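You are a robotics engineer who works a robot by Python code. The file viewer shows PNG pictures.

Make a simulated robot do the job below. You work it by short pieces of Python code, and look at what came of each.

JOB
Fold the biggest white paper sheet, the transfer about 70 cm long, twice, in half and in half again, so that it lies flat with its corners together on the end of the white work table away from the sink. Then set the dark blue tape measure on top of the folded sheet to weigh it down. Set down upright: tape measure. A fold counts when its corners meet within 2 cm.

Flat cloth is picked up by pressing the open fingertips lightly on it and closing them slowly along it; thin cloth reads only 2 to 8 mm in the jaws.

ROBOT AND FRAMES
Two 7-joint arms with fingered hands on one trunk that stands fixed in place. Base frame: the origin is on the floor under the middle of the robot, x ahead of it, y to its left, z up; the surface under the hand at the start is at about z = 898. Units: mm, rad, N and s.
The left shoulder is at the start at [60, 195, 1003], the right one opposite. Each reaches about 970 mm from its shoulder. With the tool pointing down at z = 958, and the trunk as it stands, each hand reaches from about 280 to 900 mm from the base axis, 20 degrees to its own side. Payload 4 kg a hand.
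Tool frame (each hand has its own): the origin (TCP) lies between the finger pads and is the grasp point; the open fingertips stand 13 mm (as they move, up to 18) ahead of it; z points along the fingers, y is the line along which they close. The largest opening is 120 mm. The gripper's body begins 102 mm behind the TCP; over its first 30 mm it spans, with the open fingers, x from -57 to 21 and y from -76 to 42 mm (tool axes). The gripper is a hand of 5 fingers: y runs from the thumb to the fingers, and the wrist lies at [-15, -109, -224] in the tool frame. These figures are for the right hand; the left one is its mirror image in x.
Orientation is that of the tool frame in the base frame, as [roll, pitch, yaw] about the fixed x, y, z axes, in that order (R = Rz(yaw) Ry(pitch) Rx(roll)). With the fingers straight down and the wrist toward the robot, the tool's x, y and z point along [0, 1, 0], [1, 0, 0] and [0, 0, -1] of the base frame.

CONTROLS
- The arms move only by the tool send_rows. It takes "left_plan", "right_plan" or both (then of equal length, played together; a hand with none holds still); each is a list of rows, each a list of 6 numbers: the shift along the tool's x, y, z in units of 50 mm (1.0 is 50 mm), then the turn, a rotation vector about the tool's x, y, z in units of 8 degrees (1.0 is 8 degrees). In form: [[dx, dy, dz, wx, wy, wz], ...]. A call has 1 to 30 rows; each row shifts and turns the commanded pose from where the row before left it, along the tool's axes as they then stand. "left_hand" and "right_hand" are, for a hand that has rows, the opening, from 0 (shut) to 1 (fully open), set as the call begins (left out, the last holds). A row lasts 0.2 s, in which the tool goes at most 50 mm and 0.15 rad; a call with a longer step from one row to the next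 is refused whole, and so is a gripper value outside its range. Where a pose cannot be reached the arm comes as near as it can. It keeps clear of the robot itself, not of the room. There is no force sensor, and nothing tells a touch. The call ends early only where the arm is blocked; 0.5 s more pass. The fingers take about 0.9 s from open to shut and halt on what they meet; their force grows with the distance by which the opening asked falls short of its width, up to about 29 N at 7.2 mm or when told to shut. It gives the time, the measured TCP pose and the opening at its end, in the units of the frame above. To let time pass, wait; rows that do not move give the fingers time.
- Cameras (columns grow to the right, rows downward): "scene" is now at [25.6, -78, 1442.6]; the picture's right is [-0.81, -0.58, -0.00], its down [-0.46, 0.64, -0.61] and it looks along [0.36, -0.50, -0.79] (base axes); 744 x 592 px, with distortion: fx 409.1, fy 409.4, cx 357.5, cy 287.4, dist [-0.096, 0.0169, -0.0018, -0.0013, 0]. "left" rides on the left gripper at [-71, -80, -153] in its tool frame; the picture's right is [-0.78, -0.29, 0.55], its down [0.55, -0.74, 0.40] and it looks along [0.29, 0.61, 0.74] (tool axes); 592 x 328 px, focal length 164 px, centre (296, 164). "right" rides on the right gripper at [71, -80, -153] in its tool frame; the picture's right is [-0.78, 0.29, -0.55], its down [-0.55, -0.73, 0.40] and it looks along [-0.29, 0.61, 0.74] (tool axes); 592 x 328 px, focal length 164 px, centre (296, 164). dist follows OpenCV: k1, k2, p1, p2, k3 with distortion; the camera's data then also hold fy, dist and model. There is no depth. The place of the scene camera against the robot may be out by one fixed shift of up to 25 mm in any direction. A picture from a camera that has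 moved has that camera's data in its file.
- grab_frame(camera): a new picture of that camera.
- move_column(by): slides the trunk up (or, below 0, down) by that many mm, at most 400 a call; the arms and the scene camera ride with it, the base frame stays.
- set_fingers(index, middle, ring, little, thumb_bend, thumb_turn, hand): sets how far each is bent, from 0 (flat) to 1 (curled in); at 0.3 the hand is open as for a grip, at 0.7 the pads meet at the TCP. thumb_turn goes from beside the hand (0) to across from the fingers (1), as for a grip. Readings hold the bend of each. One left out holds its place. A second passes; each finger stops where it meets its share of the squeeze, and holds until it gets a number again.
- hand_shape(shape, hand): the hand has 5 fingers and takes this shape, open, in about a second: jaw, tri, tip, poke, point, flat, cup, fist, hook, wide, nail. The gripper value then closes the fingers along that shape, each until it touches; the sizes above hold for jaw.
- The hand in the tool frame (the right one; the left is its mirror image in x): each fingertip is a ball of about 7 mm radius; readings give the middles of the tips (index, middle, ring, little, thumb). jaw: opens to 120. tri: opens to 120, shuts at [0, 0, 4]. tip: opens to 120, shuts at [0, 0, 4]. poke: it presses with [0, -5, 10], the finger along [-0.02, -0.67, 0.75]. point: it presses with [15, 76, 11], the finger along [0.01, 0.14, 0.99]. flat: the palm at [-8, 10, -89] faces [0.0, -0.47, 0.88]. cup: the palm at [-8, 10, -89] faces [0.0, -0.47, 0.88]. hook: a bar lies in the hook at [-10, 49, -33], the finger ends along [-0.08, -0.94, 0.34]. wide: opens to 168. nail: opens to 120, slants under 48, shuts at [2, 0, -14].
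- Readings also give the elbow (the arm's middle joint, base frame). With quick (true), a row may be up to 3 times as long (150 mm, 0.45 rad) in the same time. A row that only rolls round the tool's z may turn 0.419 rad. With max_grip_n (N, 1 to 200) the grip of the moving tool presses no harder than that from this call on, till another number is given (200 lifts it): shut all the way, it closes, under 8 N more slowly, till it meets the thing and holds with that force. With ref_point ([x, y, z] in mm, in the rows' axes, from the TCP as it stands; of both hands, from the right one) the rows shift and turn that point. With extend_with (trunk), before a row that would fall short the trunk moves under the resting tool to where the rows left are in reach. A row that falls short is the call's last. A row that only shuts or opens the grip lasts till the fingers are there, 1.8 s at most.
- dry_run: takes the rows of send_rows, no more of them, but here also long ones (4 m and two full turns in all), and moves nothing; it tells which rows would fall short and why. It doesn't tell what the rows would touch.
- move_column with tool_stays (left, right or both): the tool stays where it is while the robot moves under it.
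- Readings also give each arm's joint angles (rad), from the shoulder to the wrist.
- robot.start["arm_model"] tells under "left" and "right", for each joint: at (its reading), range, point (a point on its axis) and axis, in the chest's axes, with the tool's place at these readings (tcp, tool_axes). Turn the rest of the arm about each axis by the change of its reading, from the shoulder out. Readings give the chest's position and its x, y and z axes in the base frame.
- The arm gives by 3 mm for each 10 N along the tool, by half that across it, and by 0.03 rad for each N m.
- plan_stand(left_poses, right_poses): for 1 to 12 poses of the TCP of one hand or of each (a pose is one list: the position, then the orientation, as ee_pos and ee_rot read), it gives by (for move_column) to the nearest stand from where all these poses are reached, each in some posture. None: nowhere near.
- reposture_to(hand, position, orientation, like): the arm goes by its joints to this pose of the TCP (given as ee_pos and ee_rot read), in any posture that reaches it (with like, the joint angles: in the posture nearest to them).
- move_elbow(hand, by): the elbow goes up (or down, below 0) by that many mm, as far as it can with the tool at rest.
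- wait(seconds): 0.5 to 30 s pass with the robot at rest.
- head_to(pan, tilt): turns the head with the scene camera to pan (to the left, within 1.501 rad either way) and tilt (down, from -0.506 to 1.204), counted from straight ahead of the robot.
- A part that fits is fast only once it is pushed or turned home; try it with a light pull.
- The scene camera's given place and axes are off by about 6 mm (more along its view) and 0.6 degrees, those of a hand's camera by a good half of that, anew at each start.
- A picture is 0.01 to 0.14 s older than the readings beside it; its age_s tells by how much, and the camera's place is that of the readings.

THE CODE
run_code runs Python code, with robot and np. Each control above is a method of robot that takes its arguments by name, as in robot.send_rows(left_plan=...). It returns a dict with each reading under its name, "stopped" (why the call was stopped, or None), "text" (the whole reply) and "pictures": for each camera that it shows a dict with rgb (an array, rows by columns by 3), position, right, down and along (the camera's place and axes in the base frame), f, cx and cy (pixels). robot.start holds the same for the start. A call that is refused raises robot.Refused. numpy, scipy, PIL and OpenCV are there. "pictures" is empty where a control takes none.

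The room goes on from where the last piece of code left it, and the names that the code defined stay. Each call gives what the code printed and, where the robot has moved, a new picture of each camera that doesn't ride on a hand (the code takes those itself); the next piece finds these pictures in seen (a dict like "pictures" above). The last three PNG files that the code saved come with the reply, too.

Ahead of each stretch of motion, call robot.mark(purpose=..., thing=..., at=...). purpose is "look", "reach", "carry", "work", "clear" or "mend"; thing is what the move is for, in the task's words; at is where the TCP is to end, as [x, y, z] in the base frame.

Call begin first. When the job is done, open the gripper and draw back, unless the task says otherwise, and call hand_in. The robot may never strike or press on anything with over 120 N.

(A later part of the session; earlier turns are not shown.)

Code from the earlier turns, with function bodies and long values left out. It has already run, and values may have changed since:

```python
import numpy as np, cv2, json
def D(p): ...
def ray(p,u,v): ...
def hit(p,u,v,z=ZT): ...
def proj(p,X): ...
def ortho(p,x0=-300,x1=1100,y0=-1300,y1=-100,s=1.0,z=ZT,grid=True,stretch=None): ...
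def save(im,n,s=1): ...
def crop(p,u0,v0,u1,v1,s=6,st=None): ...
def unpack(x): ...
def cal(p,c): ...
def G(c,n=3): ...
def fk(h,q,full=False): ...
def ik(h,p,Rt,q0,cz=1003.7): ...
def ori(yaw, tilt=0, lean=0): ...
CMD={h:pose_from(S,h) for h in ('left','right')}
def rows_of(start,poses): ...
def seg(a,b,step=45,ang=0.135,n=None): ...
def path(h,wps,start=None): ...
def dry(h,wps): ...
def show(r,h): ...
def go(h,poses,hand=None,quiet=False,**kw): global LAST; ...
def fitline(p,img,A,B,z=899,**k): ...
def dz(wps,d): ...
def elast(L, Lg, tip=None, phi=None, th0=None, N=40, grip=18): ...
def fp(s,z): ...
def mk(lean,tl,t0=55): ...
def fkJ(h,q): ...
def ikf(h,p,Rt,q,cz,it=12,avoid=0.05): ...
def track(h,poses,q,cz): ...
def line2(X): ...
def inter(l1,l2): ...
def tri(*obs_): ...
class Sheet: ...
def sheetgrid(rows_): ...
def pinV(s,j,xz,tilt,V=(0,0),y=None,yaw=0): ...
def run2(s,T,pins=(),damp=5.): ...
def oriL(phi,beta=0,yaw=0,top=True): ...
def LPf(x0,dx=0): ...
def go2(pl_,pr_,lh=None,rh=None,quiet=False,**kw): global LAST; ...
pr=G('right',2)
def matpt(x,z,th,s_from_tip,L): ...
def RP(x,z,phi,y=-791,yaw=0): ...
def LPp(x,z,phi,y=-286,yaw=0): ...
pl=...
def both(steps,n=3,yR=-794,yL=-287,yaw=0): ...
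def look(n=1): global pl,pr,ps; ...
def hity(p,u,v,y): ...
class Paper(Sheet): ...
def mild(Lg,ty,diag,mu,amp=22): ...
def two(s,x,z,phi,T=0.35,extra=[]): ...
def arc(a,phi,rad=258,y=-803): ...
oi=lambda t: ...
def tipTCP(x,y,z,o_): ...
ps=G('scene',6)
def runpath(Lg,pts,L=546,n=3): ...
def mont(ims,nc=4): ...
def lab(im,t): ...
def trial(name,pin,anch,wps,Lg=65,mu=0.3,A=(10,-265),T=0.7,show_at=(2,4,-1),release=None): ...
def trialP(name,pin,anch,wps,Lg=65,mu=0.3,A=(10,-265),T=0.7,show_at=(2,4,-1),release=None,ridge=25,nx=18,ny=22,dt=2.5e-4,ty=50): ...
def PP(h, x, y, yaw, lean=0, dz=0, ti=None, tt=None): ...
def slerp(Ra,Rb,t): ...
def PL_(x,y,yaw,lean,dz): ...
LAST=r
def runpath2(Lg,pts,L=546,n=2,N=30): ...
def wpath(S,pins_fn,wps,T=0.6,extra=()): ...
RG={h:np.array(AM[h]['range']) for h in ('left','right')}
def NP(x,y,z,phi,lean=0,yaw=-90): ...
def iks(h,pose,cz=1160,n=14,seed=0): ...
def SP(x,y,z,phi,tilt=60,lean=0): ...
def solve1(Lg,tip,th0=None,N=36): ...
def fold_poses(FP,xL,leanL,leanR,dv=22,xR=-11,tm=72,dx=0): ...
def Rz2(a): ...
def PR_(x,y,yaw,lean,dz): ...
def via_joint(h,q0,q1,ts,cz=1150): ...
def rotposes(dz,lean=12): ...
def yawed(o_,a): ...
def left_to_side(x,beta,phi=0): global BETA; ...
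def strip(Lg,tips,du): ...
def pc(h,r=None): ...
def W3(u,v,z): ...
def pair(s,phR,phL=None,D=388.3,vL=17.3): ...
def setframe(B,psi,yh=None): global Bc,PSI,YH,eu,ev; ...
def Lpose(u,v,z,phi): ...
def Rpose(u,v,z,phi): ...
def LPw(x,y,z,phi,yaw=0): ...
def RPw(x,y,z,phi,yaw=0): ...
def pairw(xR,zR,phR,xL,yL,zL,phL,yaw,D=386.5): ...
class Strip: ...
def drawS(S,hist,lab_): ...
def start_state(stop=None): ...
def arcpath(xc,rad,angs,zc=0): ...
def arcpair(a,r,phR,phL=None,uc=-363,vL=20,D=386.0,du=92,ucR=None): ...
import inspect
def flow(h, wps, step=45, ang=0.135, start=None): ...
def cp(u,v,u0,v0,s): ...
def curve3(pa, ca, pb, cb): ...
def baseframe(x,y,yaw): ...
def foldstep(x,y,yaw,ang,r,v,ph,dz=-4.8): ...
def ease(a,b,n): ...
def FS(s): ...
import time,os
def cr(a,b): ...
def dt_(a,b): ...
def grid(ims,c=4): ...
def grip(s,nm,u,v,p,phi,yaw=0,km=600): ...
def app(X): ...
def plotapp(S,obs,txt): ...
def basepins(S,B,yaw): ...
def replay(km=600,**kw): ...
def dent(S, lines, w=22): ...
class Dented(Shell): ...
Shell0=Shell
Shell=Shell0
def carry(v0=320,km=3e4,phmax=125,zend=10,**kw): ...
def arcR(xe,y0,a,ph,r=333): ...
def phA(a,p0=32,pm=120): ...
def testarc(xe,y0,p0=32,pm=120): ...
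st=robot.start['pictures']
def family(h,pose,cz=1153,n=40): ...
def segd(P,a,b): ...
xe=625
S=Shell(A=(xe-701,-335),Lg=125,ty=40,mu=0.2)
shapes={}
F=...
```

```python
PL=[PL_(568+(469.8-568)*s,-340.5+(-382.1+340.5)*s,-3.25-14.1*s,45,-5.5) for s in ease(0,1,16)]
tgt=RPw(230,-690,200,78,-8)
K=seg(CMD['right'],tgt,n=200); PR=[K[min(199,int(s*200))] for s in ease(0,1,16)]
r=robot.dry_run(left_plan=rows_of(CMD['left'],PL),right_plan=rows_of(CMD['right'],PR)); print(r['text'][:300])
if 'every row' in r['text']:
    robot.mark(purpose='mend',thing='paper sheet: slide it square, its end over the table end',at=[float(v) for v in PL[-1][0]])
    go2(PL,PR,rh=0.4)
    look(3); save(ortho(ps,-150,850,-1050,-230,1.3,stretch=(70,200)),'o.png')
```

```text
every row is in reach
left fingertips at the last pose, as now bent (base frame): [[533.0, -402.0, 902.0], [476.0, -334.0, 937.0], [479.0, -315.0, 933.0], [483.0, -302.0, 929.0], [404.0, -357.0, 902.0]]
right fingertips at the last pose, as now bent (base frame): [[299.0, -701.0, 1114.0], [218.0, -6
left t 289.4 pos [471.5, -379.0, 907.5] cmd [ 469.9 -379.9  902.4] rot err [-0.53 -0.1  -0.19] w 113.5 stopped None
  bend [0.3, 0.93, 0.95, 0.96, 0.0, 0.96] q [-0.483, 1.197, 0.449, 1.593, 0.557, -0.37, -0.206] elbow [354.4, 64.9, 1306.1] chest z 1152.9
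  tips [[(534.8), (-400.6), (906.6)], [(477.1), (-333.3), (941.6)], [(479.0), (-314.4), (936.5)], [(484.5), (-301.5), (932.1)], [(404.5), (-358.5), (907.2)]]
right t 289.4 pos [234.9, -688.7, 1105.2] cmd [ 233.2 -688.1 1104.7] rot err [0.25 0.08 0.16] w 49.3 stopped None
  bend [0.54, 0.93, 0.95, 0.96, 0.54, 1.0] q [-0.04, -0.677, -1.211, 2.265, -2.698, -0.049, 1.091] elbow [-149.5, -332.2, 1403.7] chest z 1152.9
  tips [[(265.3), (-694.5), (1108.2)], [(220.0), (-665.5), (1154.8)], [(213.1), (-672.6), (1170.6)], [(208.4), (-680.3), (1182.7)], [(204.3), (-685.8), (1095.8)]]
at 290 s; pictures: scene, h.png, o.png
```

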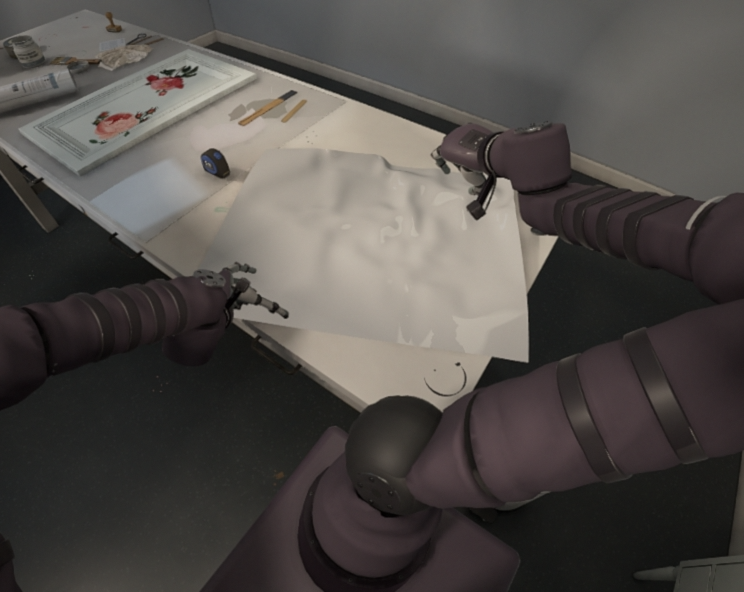

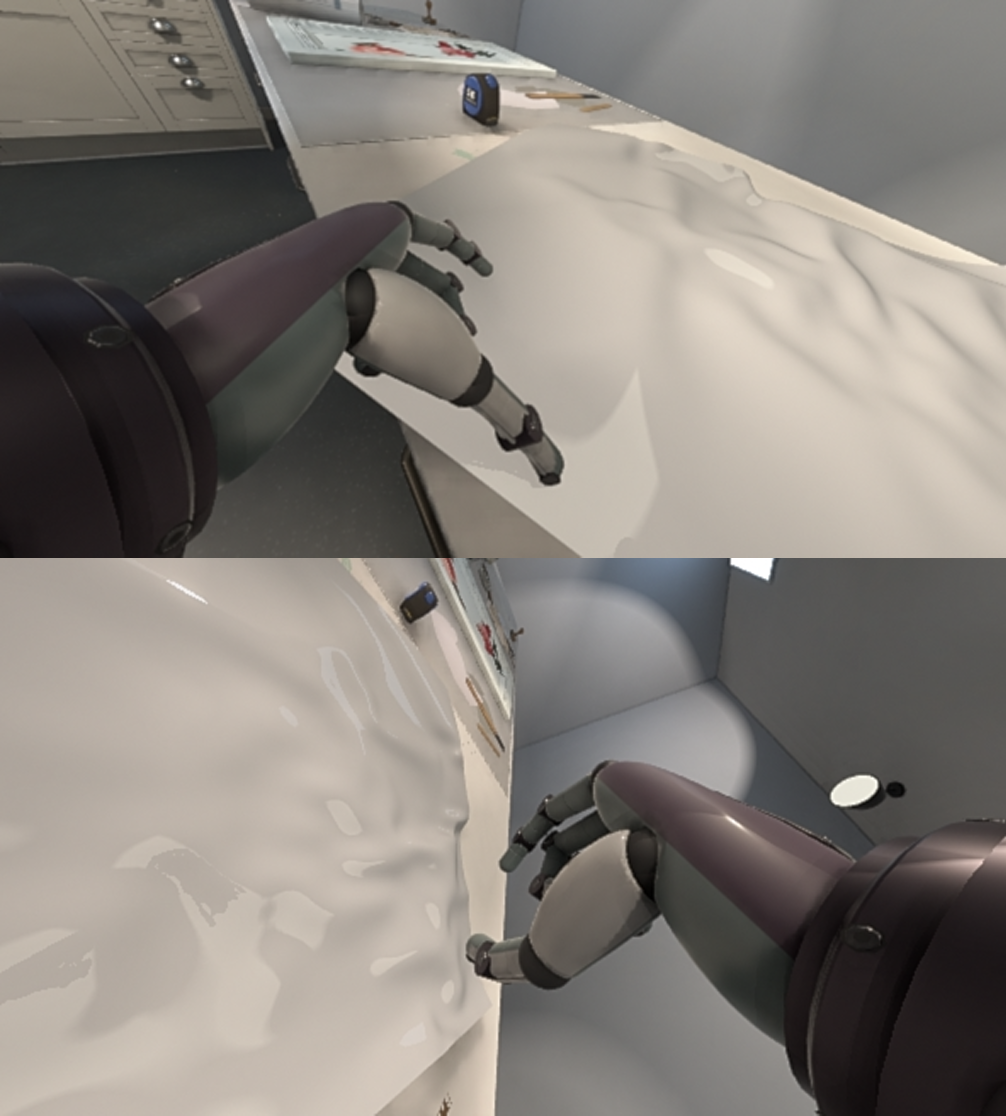

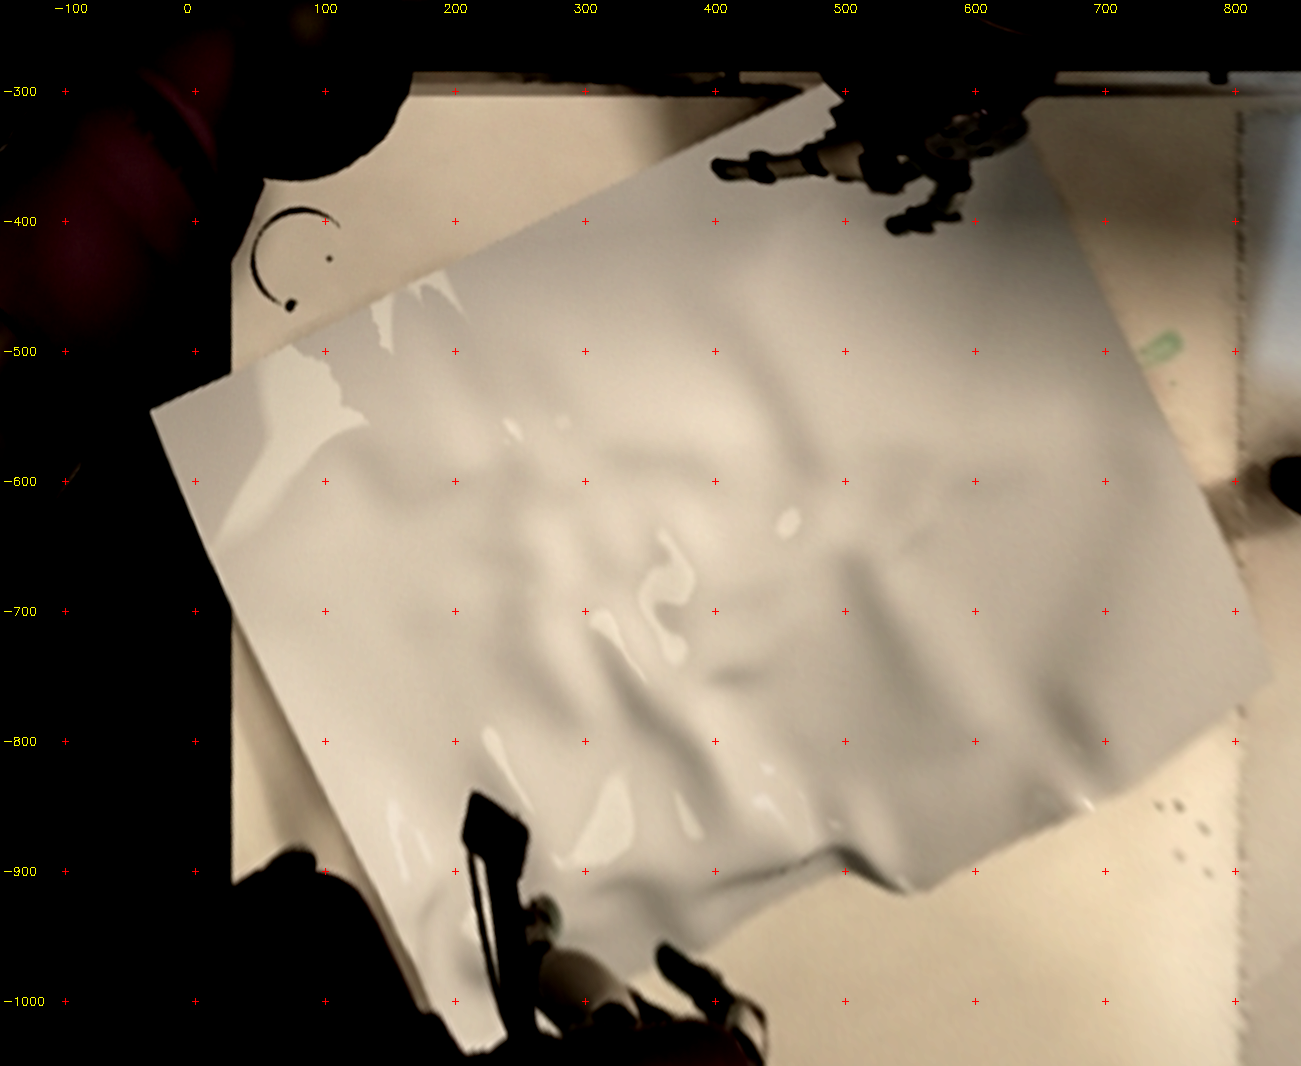

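```python
save(crop(pr,170,60,310,300,6,(110,215)),'r.png')
save(crop(ps,300,130,460,220,8,(100,215)),'s.png')
save(crop(pl,370,60,560,170,7,(110,215)),'l.png')
print(LAST['text'])
```

```text
clock: 289.4
left_ee_pos: [471.5, -379.0, 907.5]
left_ee_rot: [3.105, 0.787, 1.251]
left_width: 113.5
left_shape: tip
left_bend: [0.3, 0.93, 0.95, 0.96, 0.0, 0.96]
left_fingertips: [[0.2, 66.8, 3.5], [7.7, -7.0, -56.3], [24.4, -10.8, -66.0], [37.4, -9.4, -72.8], [-0.9, -70.1, -1.2]]
left_joint angles: [-0.483, 1.197, 0.449, 1.593, 0.557, -0.37, -0.206]
left_elbow: [354.4, 64.9, 1306.1]
right_ee_pos: [234.9, -688.7, 1105.2]
right_ee_rot: [2.904, 0.509, 1.309]
right_width: 49.3
right_shape: tip
right_bend: [0.54, 0.93, 0.95, 0.96, 0.54, 1.0]
right_fingertips: [[0.5, 30.9, 3.7], [-8.0, -7.5, -55.7], [-23.2, -9.9, -66.1], [-36.7, -10.9, -72.9], [0.1, -32.0, 3.3]]
right_joint angles: [-0.04, -0.677, -1.211, 2.265, -2.698, -0.049, 1.091]
right_elbow: [-149.5, -332.2, 1403.7]
left joints allow a turn about the tool's z of: [2.967, -0.175]
right joints allow a turn about the tool's z of: [2.443, -1.222]
trunk travel left (down, up): [-575.0, 15.0]
chest position: [0.5, -1.5, 1152.9]
chest axes: [[1.0, 0.0, -0.0005], [0.0, 1.0, 0.0015], [0.0005, -0.0015, 1.0]]
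head pan, tilt: [-0.949, 0.913]
at 290 s; pictures: r.png, s.png, l.png
```

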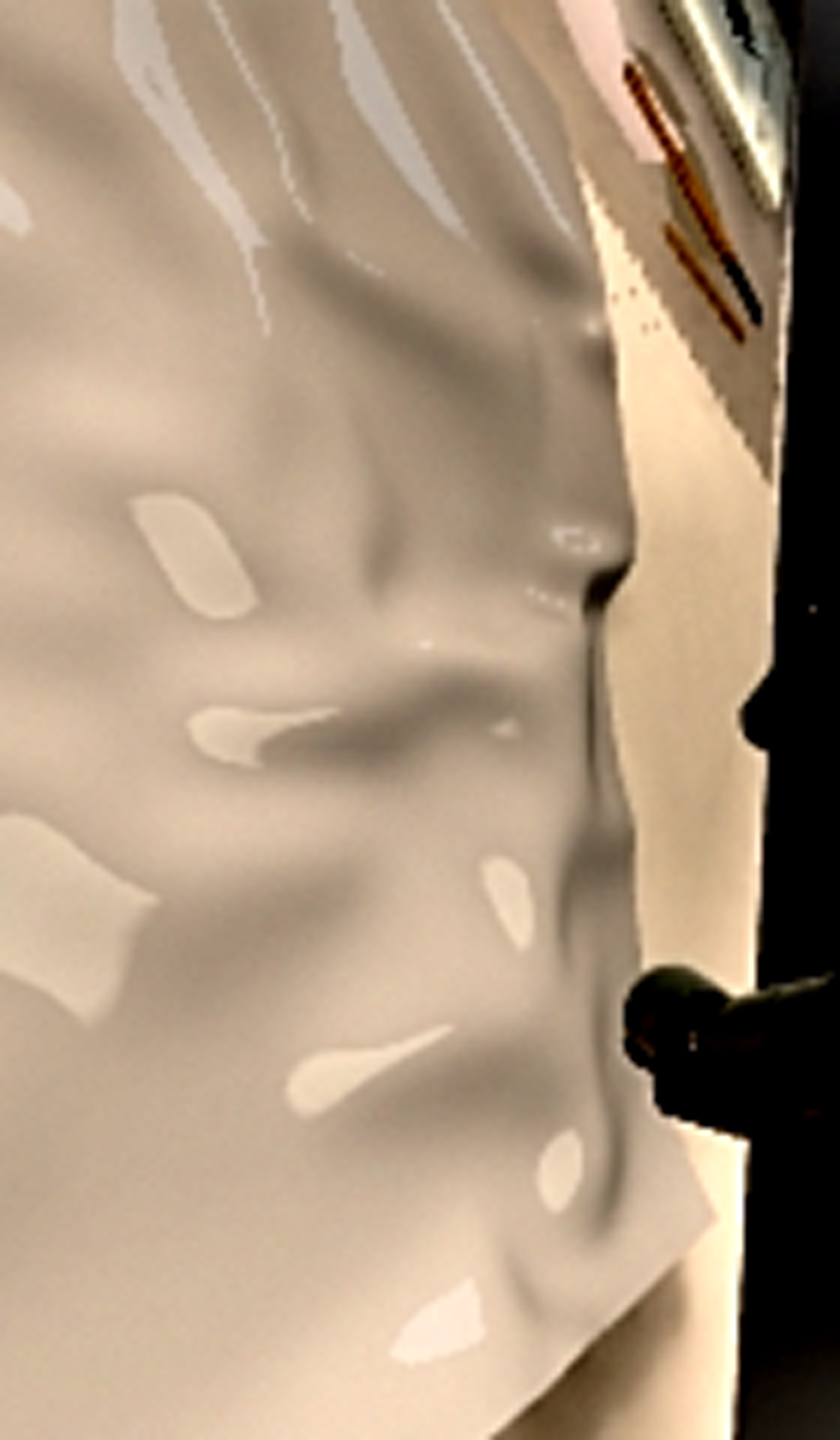

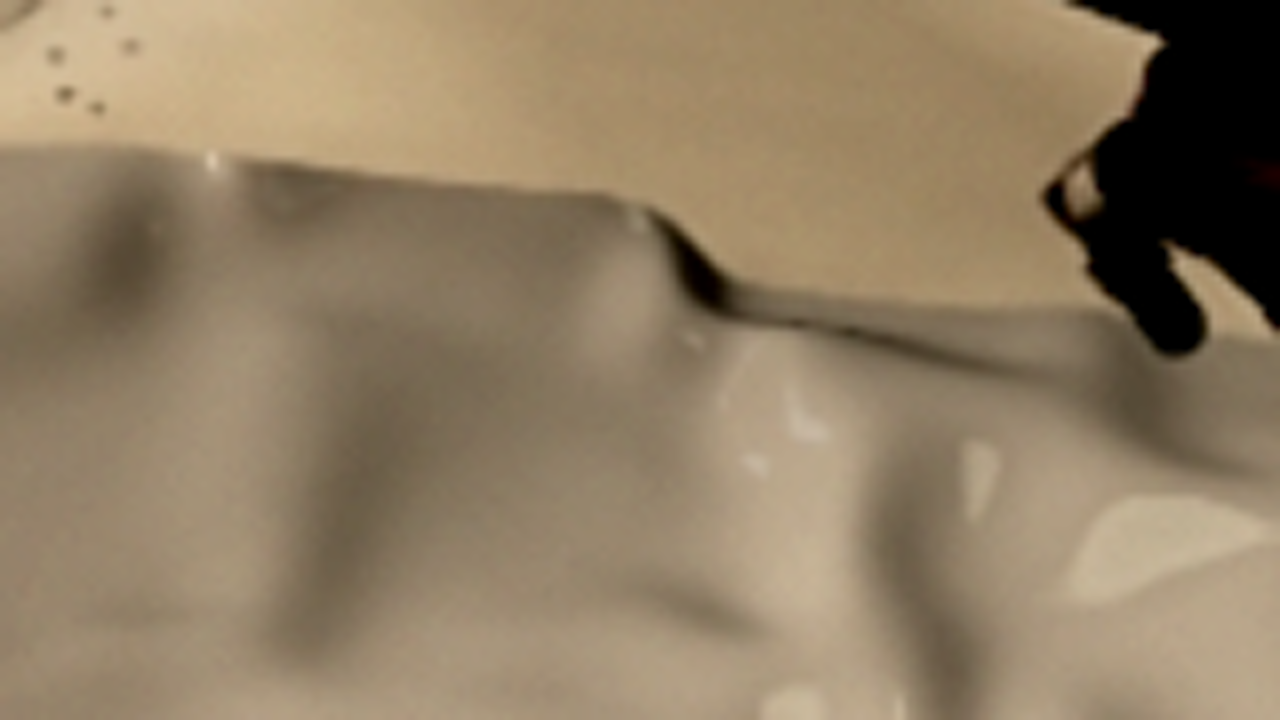

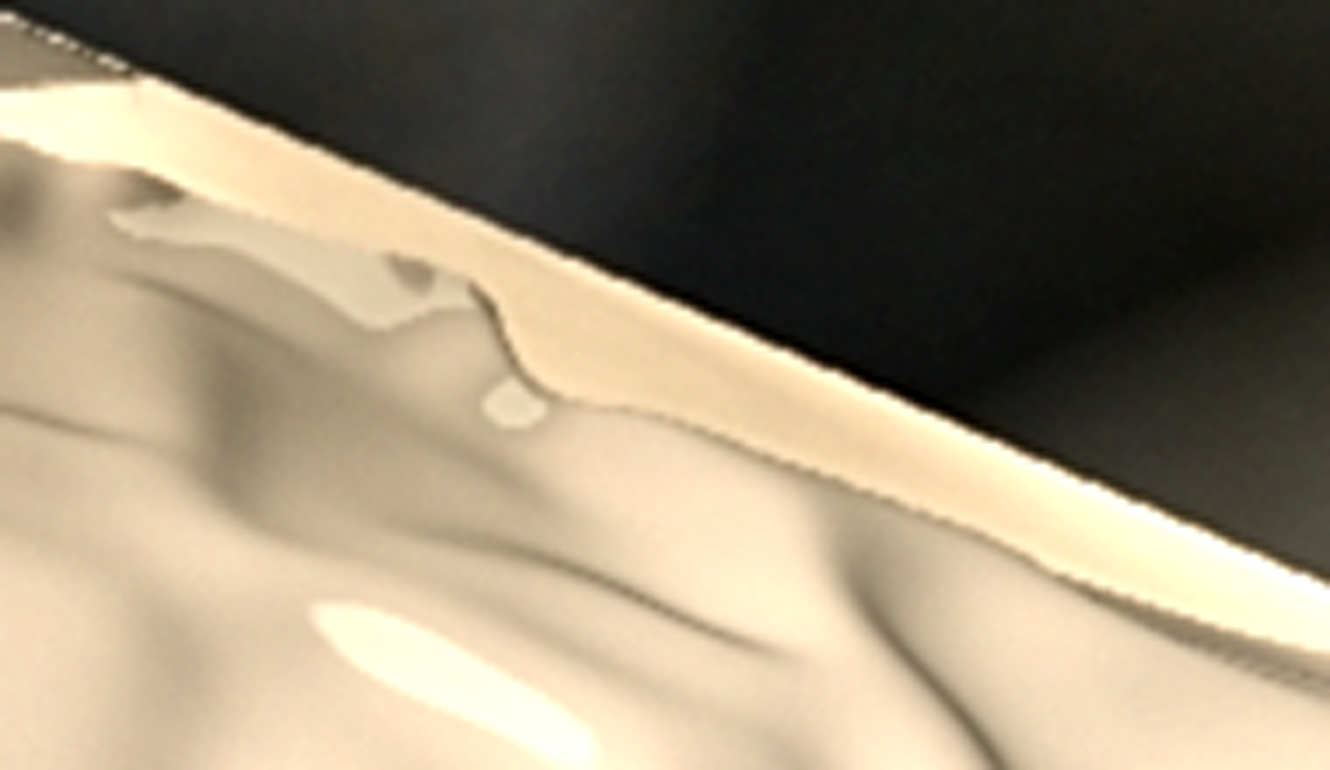

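```python
def angles(S,x):
    x1,x2,x3,x4=[x[S.H[:,i]] for i in range(4)]; e=x4-x3; e/=np.linalg.norm(e,axis=1)[:,None]; N1=cr(x1-x3,x1-x4); N2=cr(x2-x4,x2-x3); return -np.arctan2(dt_(cr(N1,N2),e),dt_(N1,N2))
def crumple(S,seed,amp=9):
    rng=np.random.default_rng(seed); z=rng.normal(0,amp,S.n)*np.clip((S.uv[:,1]-150)/250,0,1)*np.clip(np.minimum(S.uv[:,0]+60,760-S.uv[:,0])/260,0,1)
    S.t0=angles(S,np.c_[S.uv*[1,-1],z]); S.x[:,2]=np.maximum(z,0)*0.3
    for k in range(25): S.step()
def carry2(seed,v0=325,km=3e3,amp=9,dr=0,**kw):
    S=Shell(A=(0,-310),**kw); S.pin('t',510,20); S.pin('i',645,20); crumple(S,seed,amp); ims=[S.draw(str(kw))]; aend=np.pi-np.arcsin(10/333); p0=S.at(17,v0); mx=0
    for k in range(1,131):
        a=aend*min(k,120)/120; r=333+dr*np.sin(a); p=np.array([350-r*np.cos(a),-310-v0,r*np.sin(a)]); p+=(p0-[17,-310-v0,0])*max(0,1-k/30); ph=min(125,32+np.degrees(a)*0.95); f=np.radians(ph)
        S.pin('R',17,v0,p); S.pin('Rm',1,v0,p-16*np.array([np.cos(f),0,-np.sin(f)]),km); S.step(); mx=max(mx,np.linalg.norm(S.pf['i']))
        if k in (60,95,130): ims.append(S.draw('%d'%np.degrees(a)))
    print(kw,S.corners().tolist(),round(mx,2)); return S,ims
ims=[]; t0=time.time()
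for sd,kw in enumerate([dict(Lg=130,ty=50,mu=0.3,nu=17,nv=14,diag=2),dict(Lg=130,ty=50,mu=0.3,nu=17,nv=14,diag=0,sm=0.3),dict(Lg=130,ty=50,mu=0.3,nu=17,nv=14,diag=2,sm=20)]):
    S,i_=carry2(sd,amp=10,**kw); ims+=i_
save(grid(ims),'m.png'); print(time.time()-t0)
```

```text
{'Lg': 130, 'ty': 50, 'mu': 0.3, 'nu': 17, 'nv': 14, 'diag': 2} [[773.0, -315.0, -1.0], [704.0, -339.0, -0.0], [520.0, -850.0, -1.0], [715.0, -748.0, 221.0]] 1.62
{'Lg': 130, 'ty': 50, 'mu': 0.3, 'nu': 17, 'nv': 14, 'diag': 0, 'sm': 0.3} [[699.0, -305.0, -0.0], [701.0, -306.0, -0.0], [732.0, -866.0, 10.0], [690.0, -868.0, 10.0]] 0.17
{'Lg': 130, 'ty': 50, 'mu': 0.3, 'nu': 17, 'nv': 14, 'diag': 2, 'sm': 20} [[760.0, -418.0, 174.0], [671.0, -249.0, 5.0], [768.0, -743.0, 87.0], [533.0, -838.0, 69.0]] 3.14
23.741630792617798
at 290 s; pictures: m.png
```

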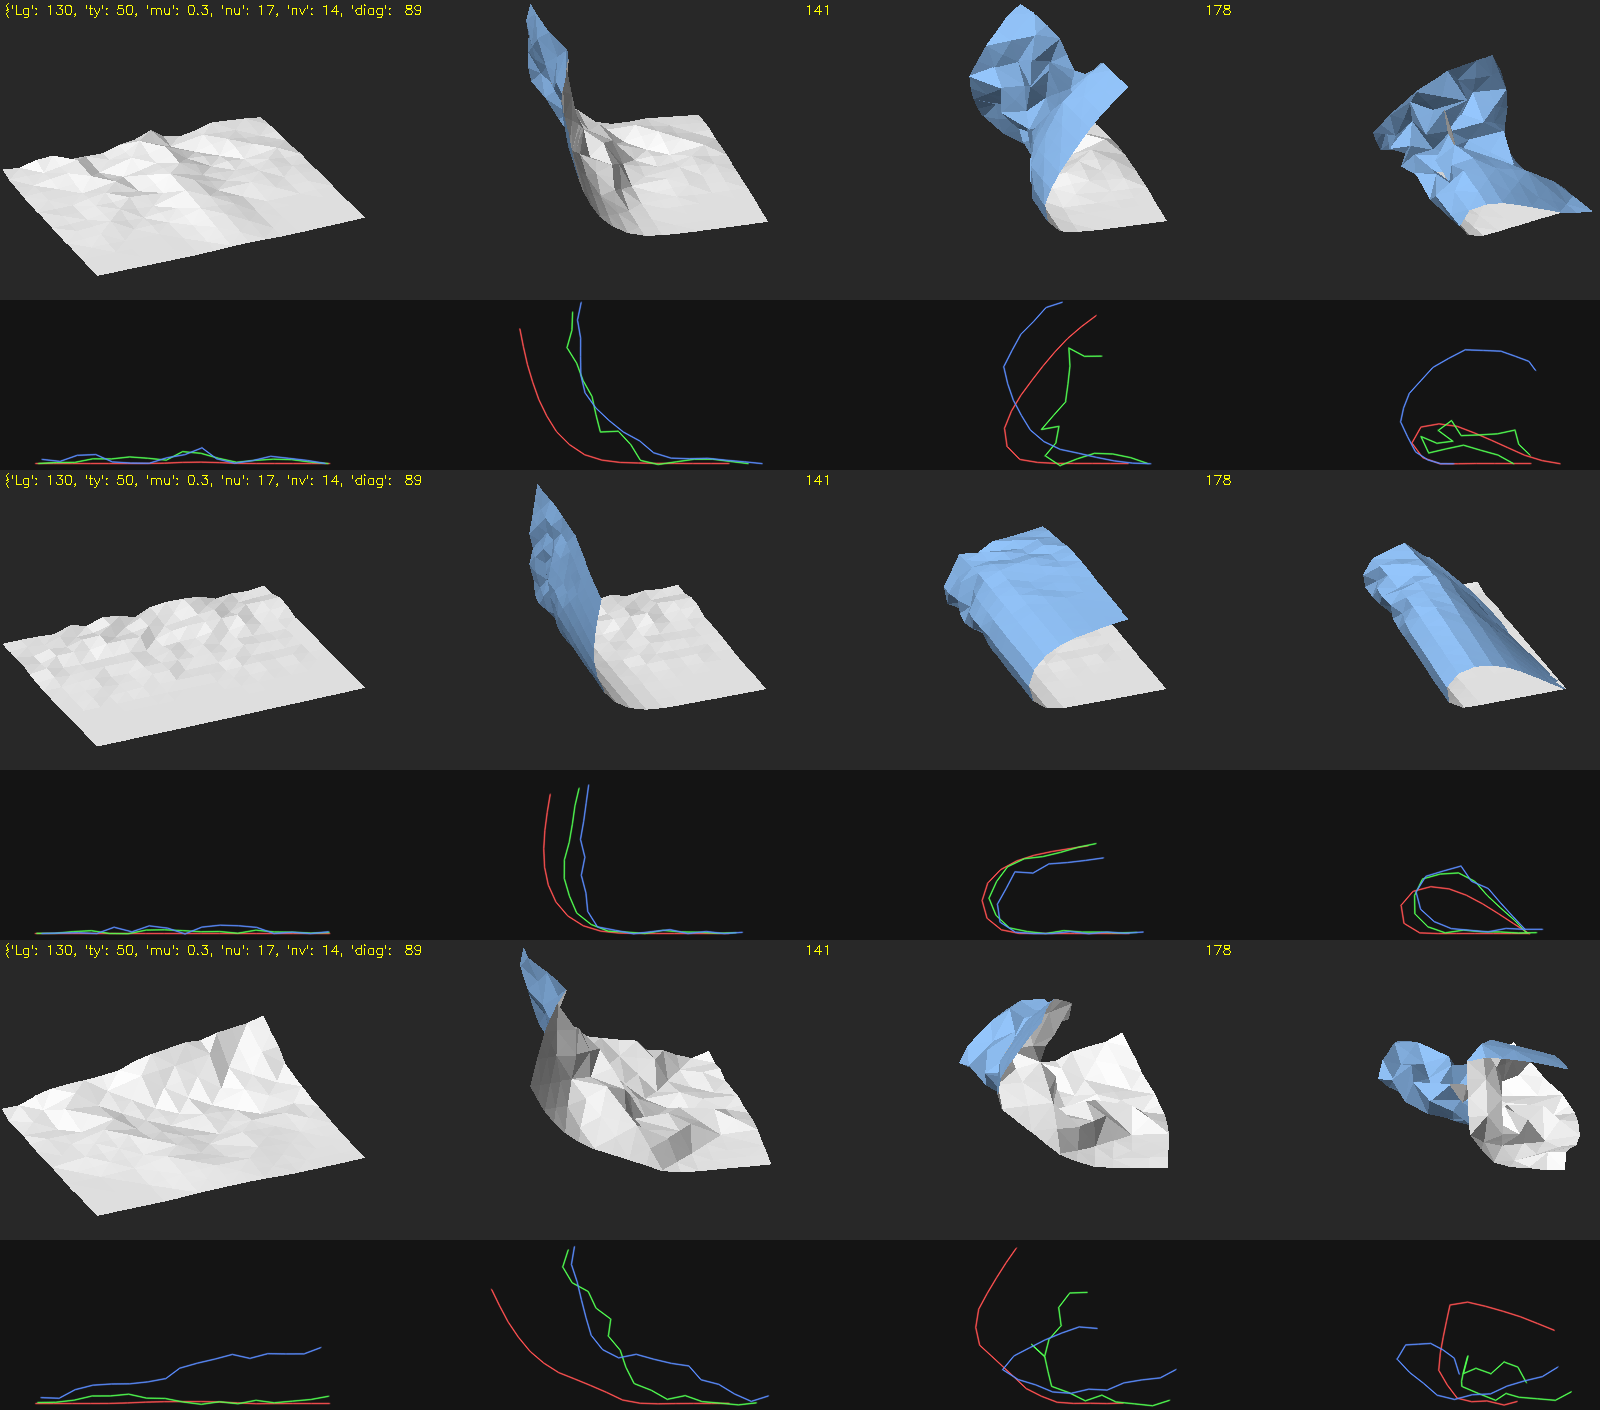

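```python
def rect(p,A,yaw,s=1.8,z=901,st=None,m=40,L=701,W=563):
    U,V=np.meshgrid(np.arange(-m,L+m,1/s),np.arange(-m,W+m,1/s)); P=np.array(A)+np.c_[U.ravel(),-V.ravel()]@Rz2(yaw).T
    uv=proj(p,np.c_[P,np.full(len(P),z)]).astype(np.float32); im=cv2.remap(p['rgb'],uv[:,0].reshape(U.shape),uv[:,1].reshape(U.shape),cv2.INTER_CUBIC).astype(np.float32)
    g=im.mean(2); g=(g-cv2.GaussianBlur(g,(0,0),40*s))*6+128 if st is None else (g-st[0])*255/(st[1]-st[0]); im=np.repeat(np.clip(g,0,255).astype(np.uint8)[...,None],3,2)
    for u in range(0,L,50): cv2.putText(im,str(u),(int((u+m)*s)-10,14),0,0.45,(255,255,0),1); cv2.line(im,(int((u+m)*s),18),(int((u+m)*s),40),(255,0,0),1); cv2.line(im,(int((u+m)*s),im.shape[0]-30),(int((u+m)*s),im.shape[0]),(255,0,0),1)
    for v in range(0,W,50): cv2.putText(im,str(v),(2,int((v+m)*s)+4),0,0.45,(255,255,0),1); cv2.line(im,(35,int((v+m)*s)),(55,int((v+m)*s)),(255,0,0),1)
    return im
ps=G('scene',10); pr=G('right',10); pl=G('left',10)
save(rect(ps,(-35,-546),25.8),'a.png'); save(rect(pr,(-35,-546),25.8),'b.png')
print('peak',tri((ps,cp(625,200,300,130,8)),(pr,cp(636,560,170,60,6)),(pl,cp(470,280,370,60,7))))
print('notch',tri((ps,cp(735,285,300,130,8)),(pr,cp(605,615,170,60,6)),(pl,cp(555,400,370,60,7))))
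print('k2',tri((ps,cp(1110,312,300,130,8)),(pr,cp(632,825,170,60,6))))
print('k3',tri((ps,cp(210,155,300,130,8)),(pr,cp(610,320,170,60,6))))
```

```text
Traceback (most recent call last):
  File "code154", line 10, in <module>
    print('peak',tri((ps,cp(625,200,300,130,8)),(pr,cp(636,560,170,60,6)),(pl,cp(470,280,370,60,7))))
                 ~~~^^^^^^^^^^^^^^^^^^^^^^^^^^^^^^^^^^^^^^^^^^^^^^^^^^^^^^^^^^^^^^^^^^^^^^^^^^^^^^^^
  File "code26", line 5, in tri
    d=ray(p,*uv); M=np.eye(3)-np.outer(d,d); A+=M; b+=M@np.array(p['position'])
  File "code2", line 8, in ray
    x=cv2.undistortPointsIter(np.array([[[u,v]]],float),K(p),D(p),None,None,(cv2.TERM_CRITERIA_COUNT|cv2.TERM_CRITERIA_EPS,100,1e-9))[0,0]
                                                        ~^^^
TypeError: 'list' object is not callable
at 293 s; pictures: a.png, b.png
```

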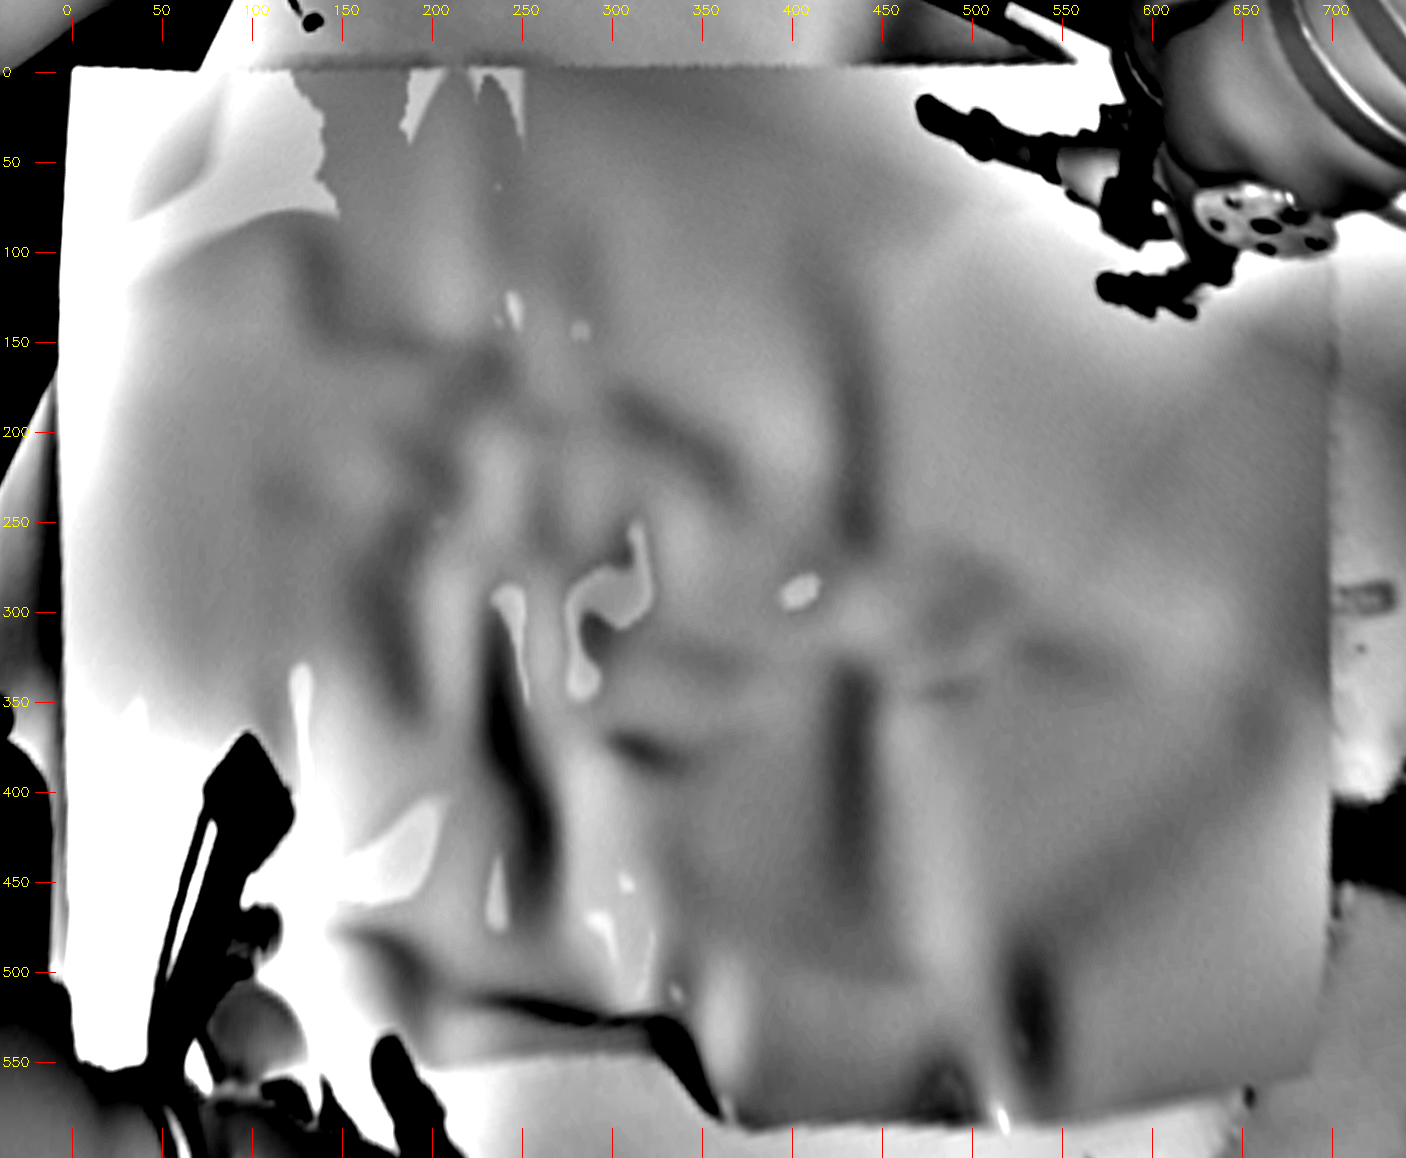

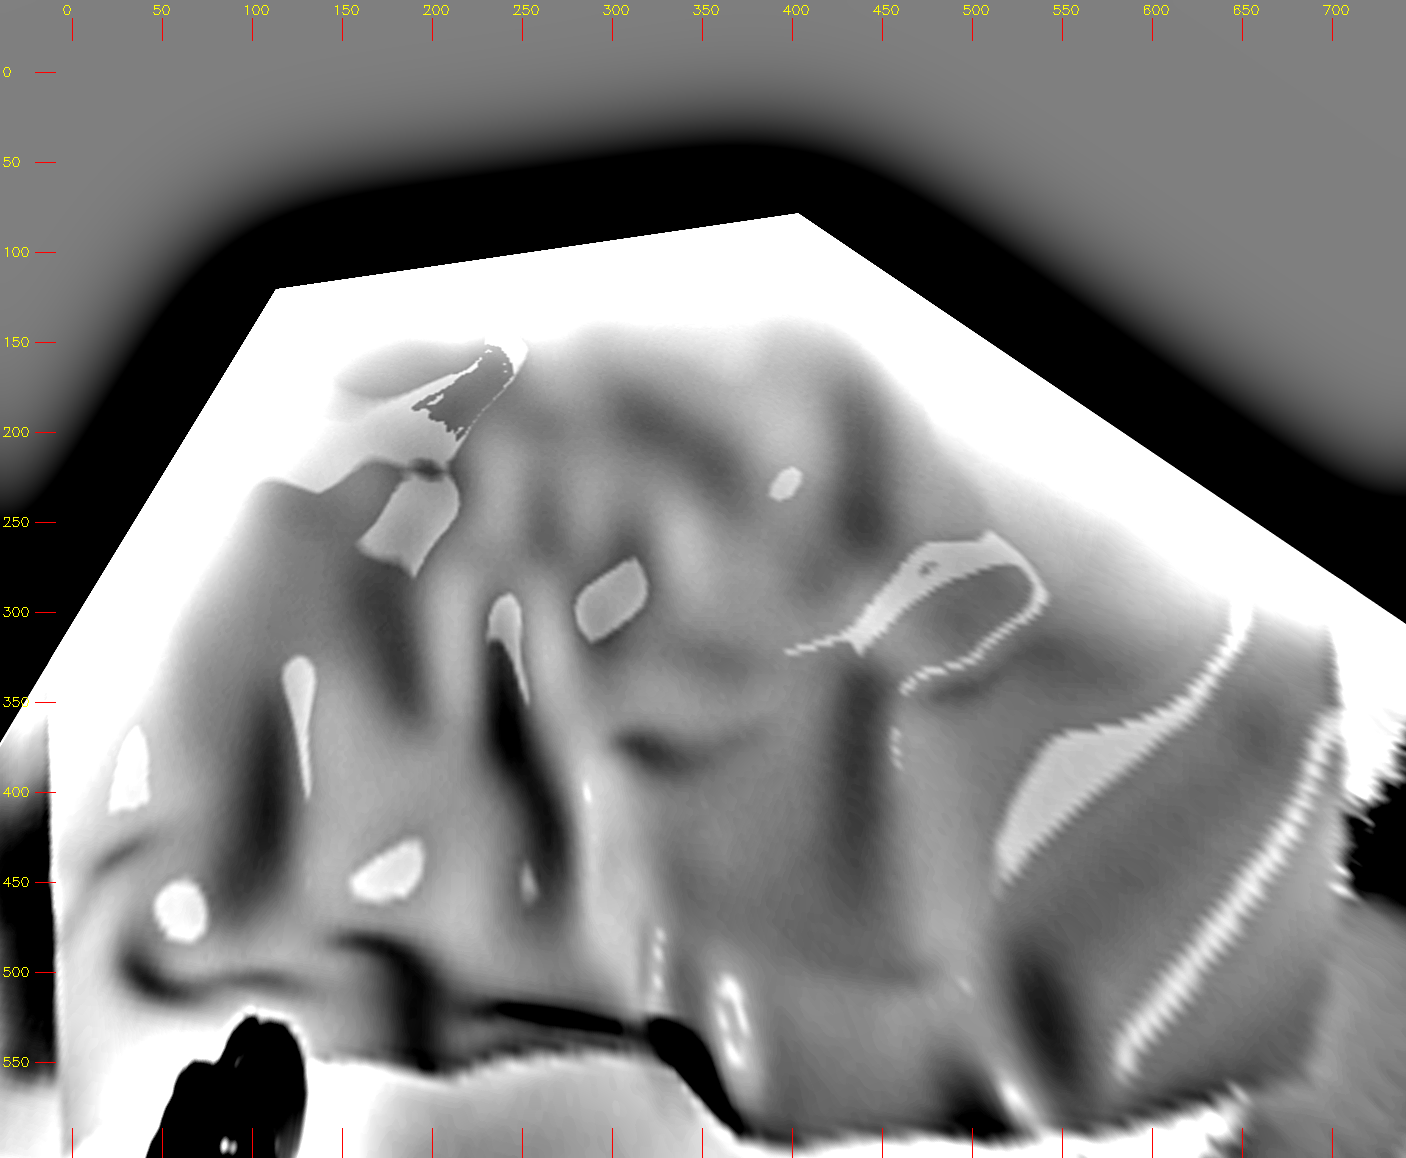

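```python
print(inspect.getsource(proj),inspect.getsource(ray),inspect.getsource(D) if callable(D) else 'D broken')
def K(p): return np.array([[p['f'],0,p['cx']],[0,p.get('fy',p['f']),p['cy']],[0,0,1.]])
print(proj(ps,hit(ps,500,200)),proj(pl,hit(pl,500,200)))
print('peak',tri((ps,cp(625,200,300,130,8)),(pr,cp(636,560,170,60,6)),(pl,cp(470,280,370,60,7))))
print('notch',tri((ps,cp(735,285,300,130,8)),(pr,cp(605,615,170,60,6)),(pl,cp(555,400,370,60,7))))
save(rect(pl,(-35,-546),25.8),'b.png')
```

```text
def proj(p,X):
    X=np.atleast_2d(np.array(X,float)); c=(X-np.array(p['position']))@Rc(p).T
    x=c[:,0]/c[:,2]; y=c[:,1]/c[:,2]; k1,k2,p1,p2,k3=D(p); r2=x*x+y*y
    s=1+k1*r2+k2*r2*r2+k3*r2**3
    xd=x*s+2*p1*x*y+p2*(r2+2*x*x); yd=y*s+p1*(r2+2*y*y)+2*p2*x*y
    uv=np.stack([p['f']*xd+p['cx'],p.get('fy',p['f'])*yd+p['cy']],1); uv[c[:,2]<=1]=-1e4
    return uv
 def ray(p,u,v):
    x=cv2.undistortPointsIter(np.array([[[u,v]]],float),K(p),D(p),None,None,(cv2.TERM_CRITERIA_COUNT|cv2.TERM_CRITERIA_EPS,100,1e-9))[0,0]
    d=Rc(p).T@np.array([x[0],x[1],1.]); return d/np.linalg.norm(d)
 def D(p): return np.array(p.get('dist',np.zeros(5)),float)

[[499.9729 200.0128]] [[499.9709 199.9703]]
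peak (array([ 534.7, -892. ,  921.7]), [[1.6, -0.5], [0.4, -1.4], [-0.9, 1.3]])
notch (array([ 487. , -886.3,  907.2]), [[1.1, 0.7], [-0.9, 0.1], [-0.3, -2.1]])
at 293 s; pictures: b.png
```

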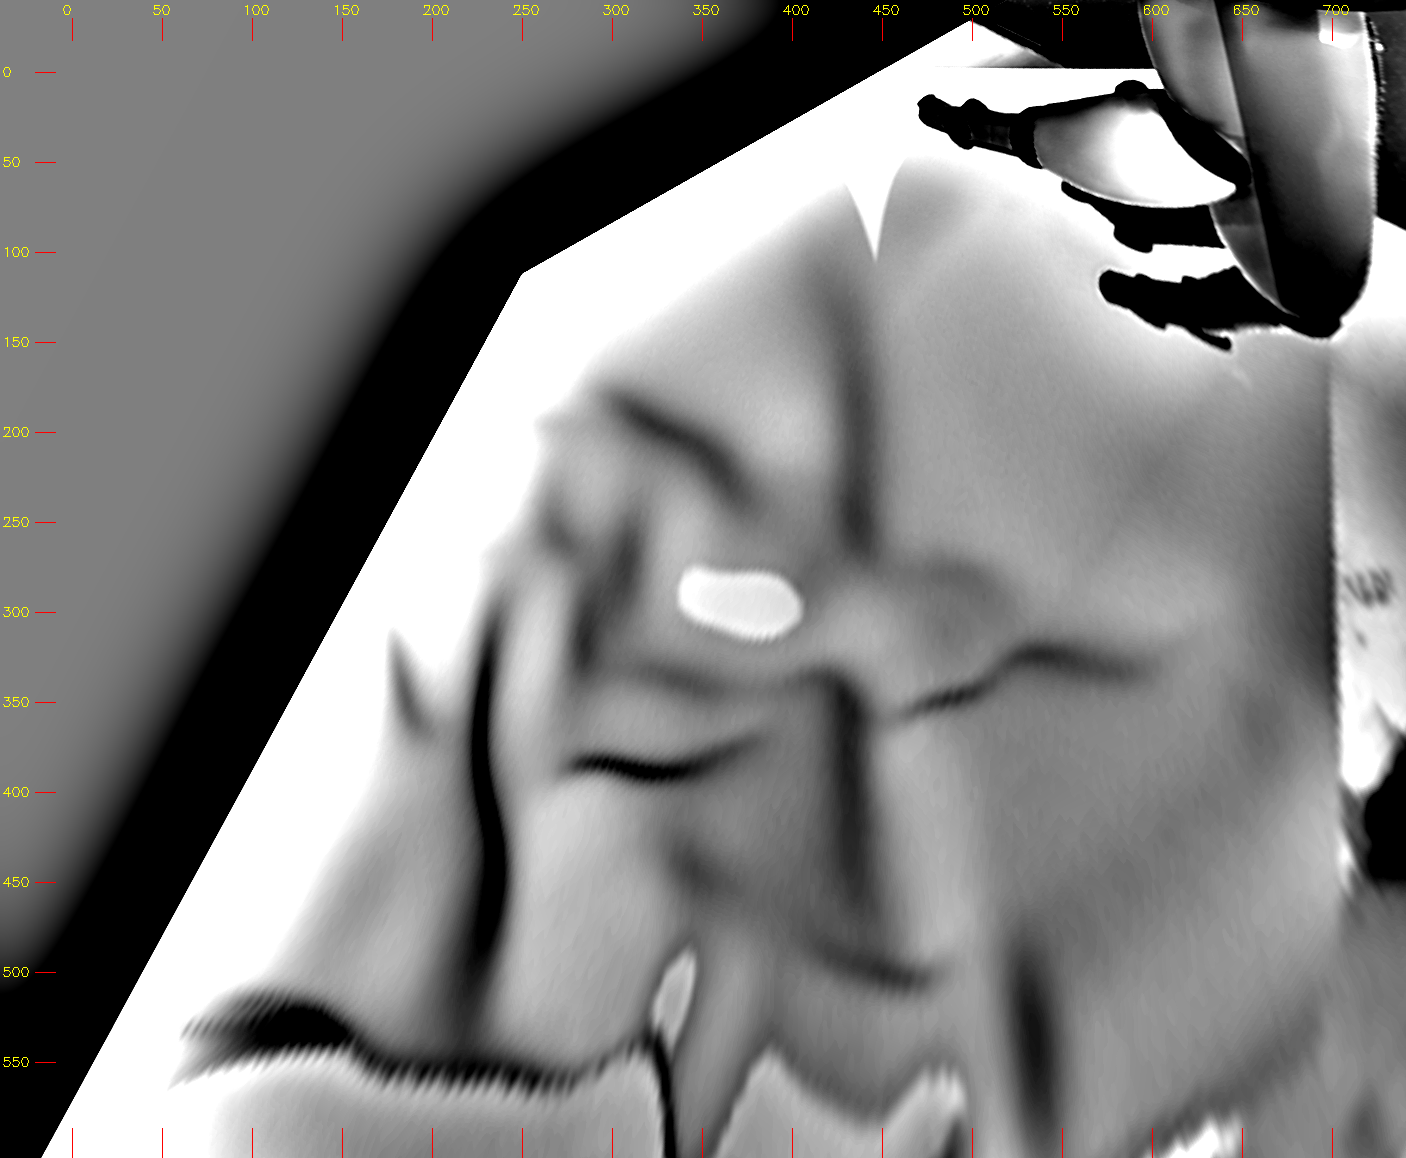

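```python
def lipped(S,seed,amp=2.,lip=60):
    rng=np.random.default_rng(seed); u,v=S.uv.T; z=rng.normal(0,amp,S.n)*np.clip((v-120)/200,0,1)*np.clip(np.minimum(u+60,760-u)/260,0,1)
    hv=563/(S.nv-1); last=v>562; prev=np.abs(v-(563-hv))<1; x=np.c_[u,-v,z]
    f=np.interp(u,[0,60,200,320,345,380,500,560],[0,0.5,1,1,-0.4,-0.4,-0.25,0]); a=np.radians(lip)*f
    x[last,2]-=hv*np.sin(a[last]); x[last,1]+=hv*(1-np.cos(a[last])); S.t0=angles(S,x)
    for k in range(25): S.step()
class Lip(Shell0):
    def __init__(s,*a,seed=0,amp=2.,lip=60,**k): Shell0.__init__(s,*a,**k); lipped(s,seed,amp,lip)
Shell=Lip; ims=[]; t0=time.time()
for kw in [dict(km=1e4,Lg=125,ty=40,sm=10,diag=2),dict(km=1e4,Lg=125,ty=40,sm=10,diag=0),dict(km=1e4,Lg=125,ty=40,sm=10,diag=1)]: ims+=replay(**kw)
Shell=Shell0; save(grid(ims),'m.png'); print(time.time()-t0)
```

```text
54.29629349708557
at 293 s; pictures: m.png
```

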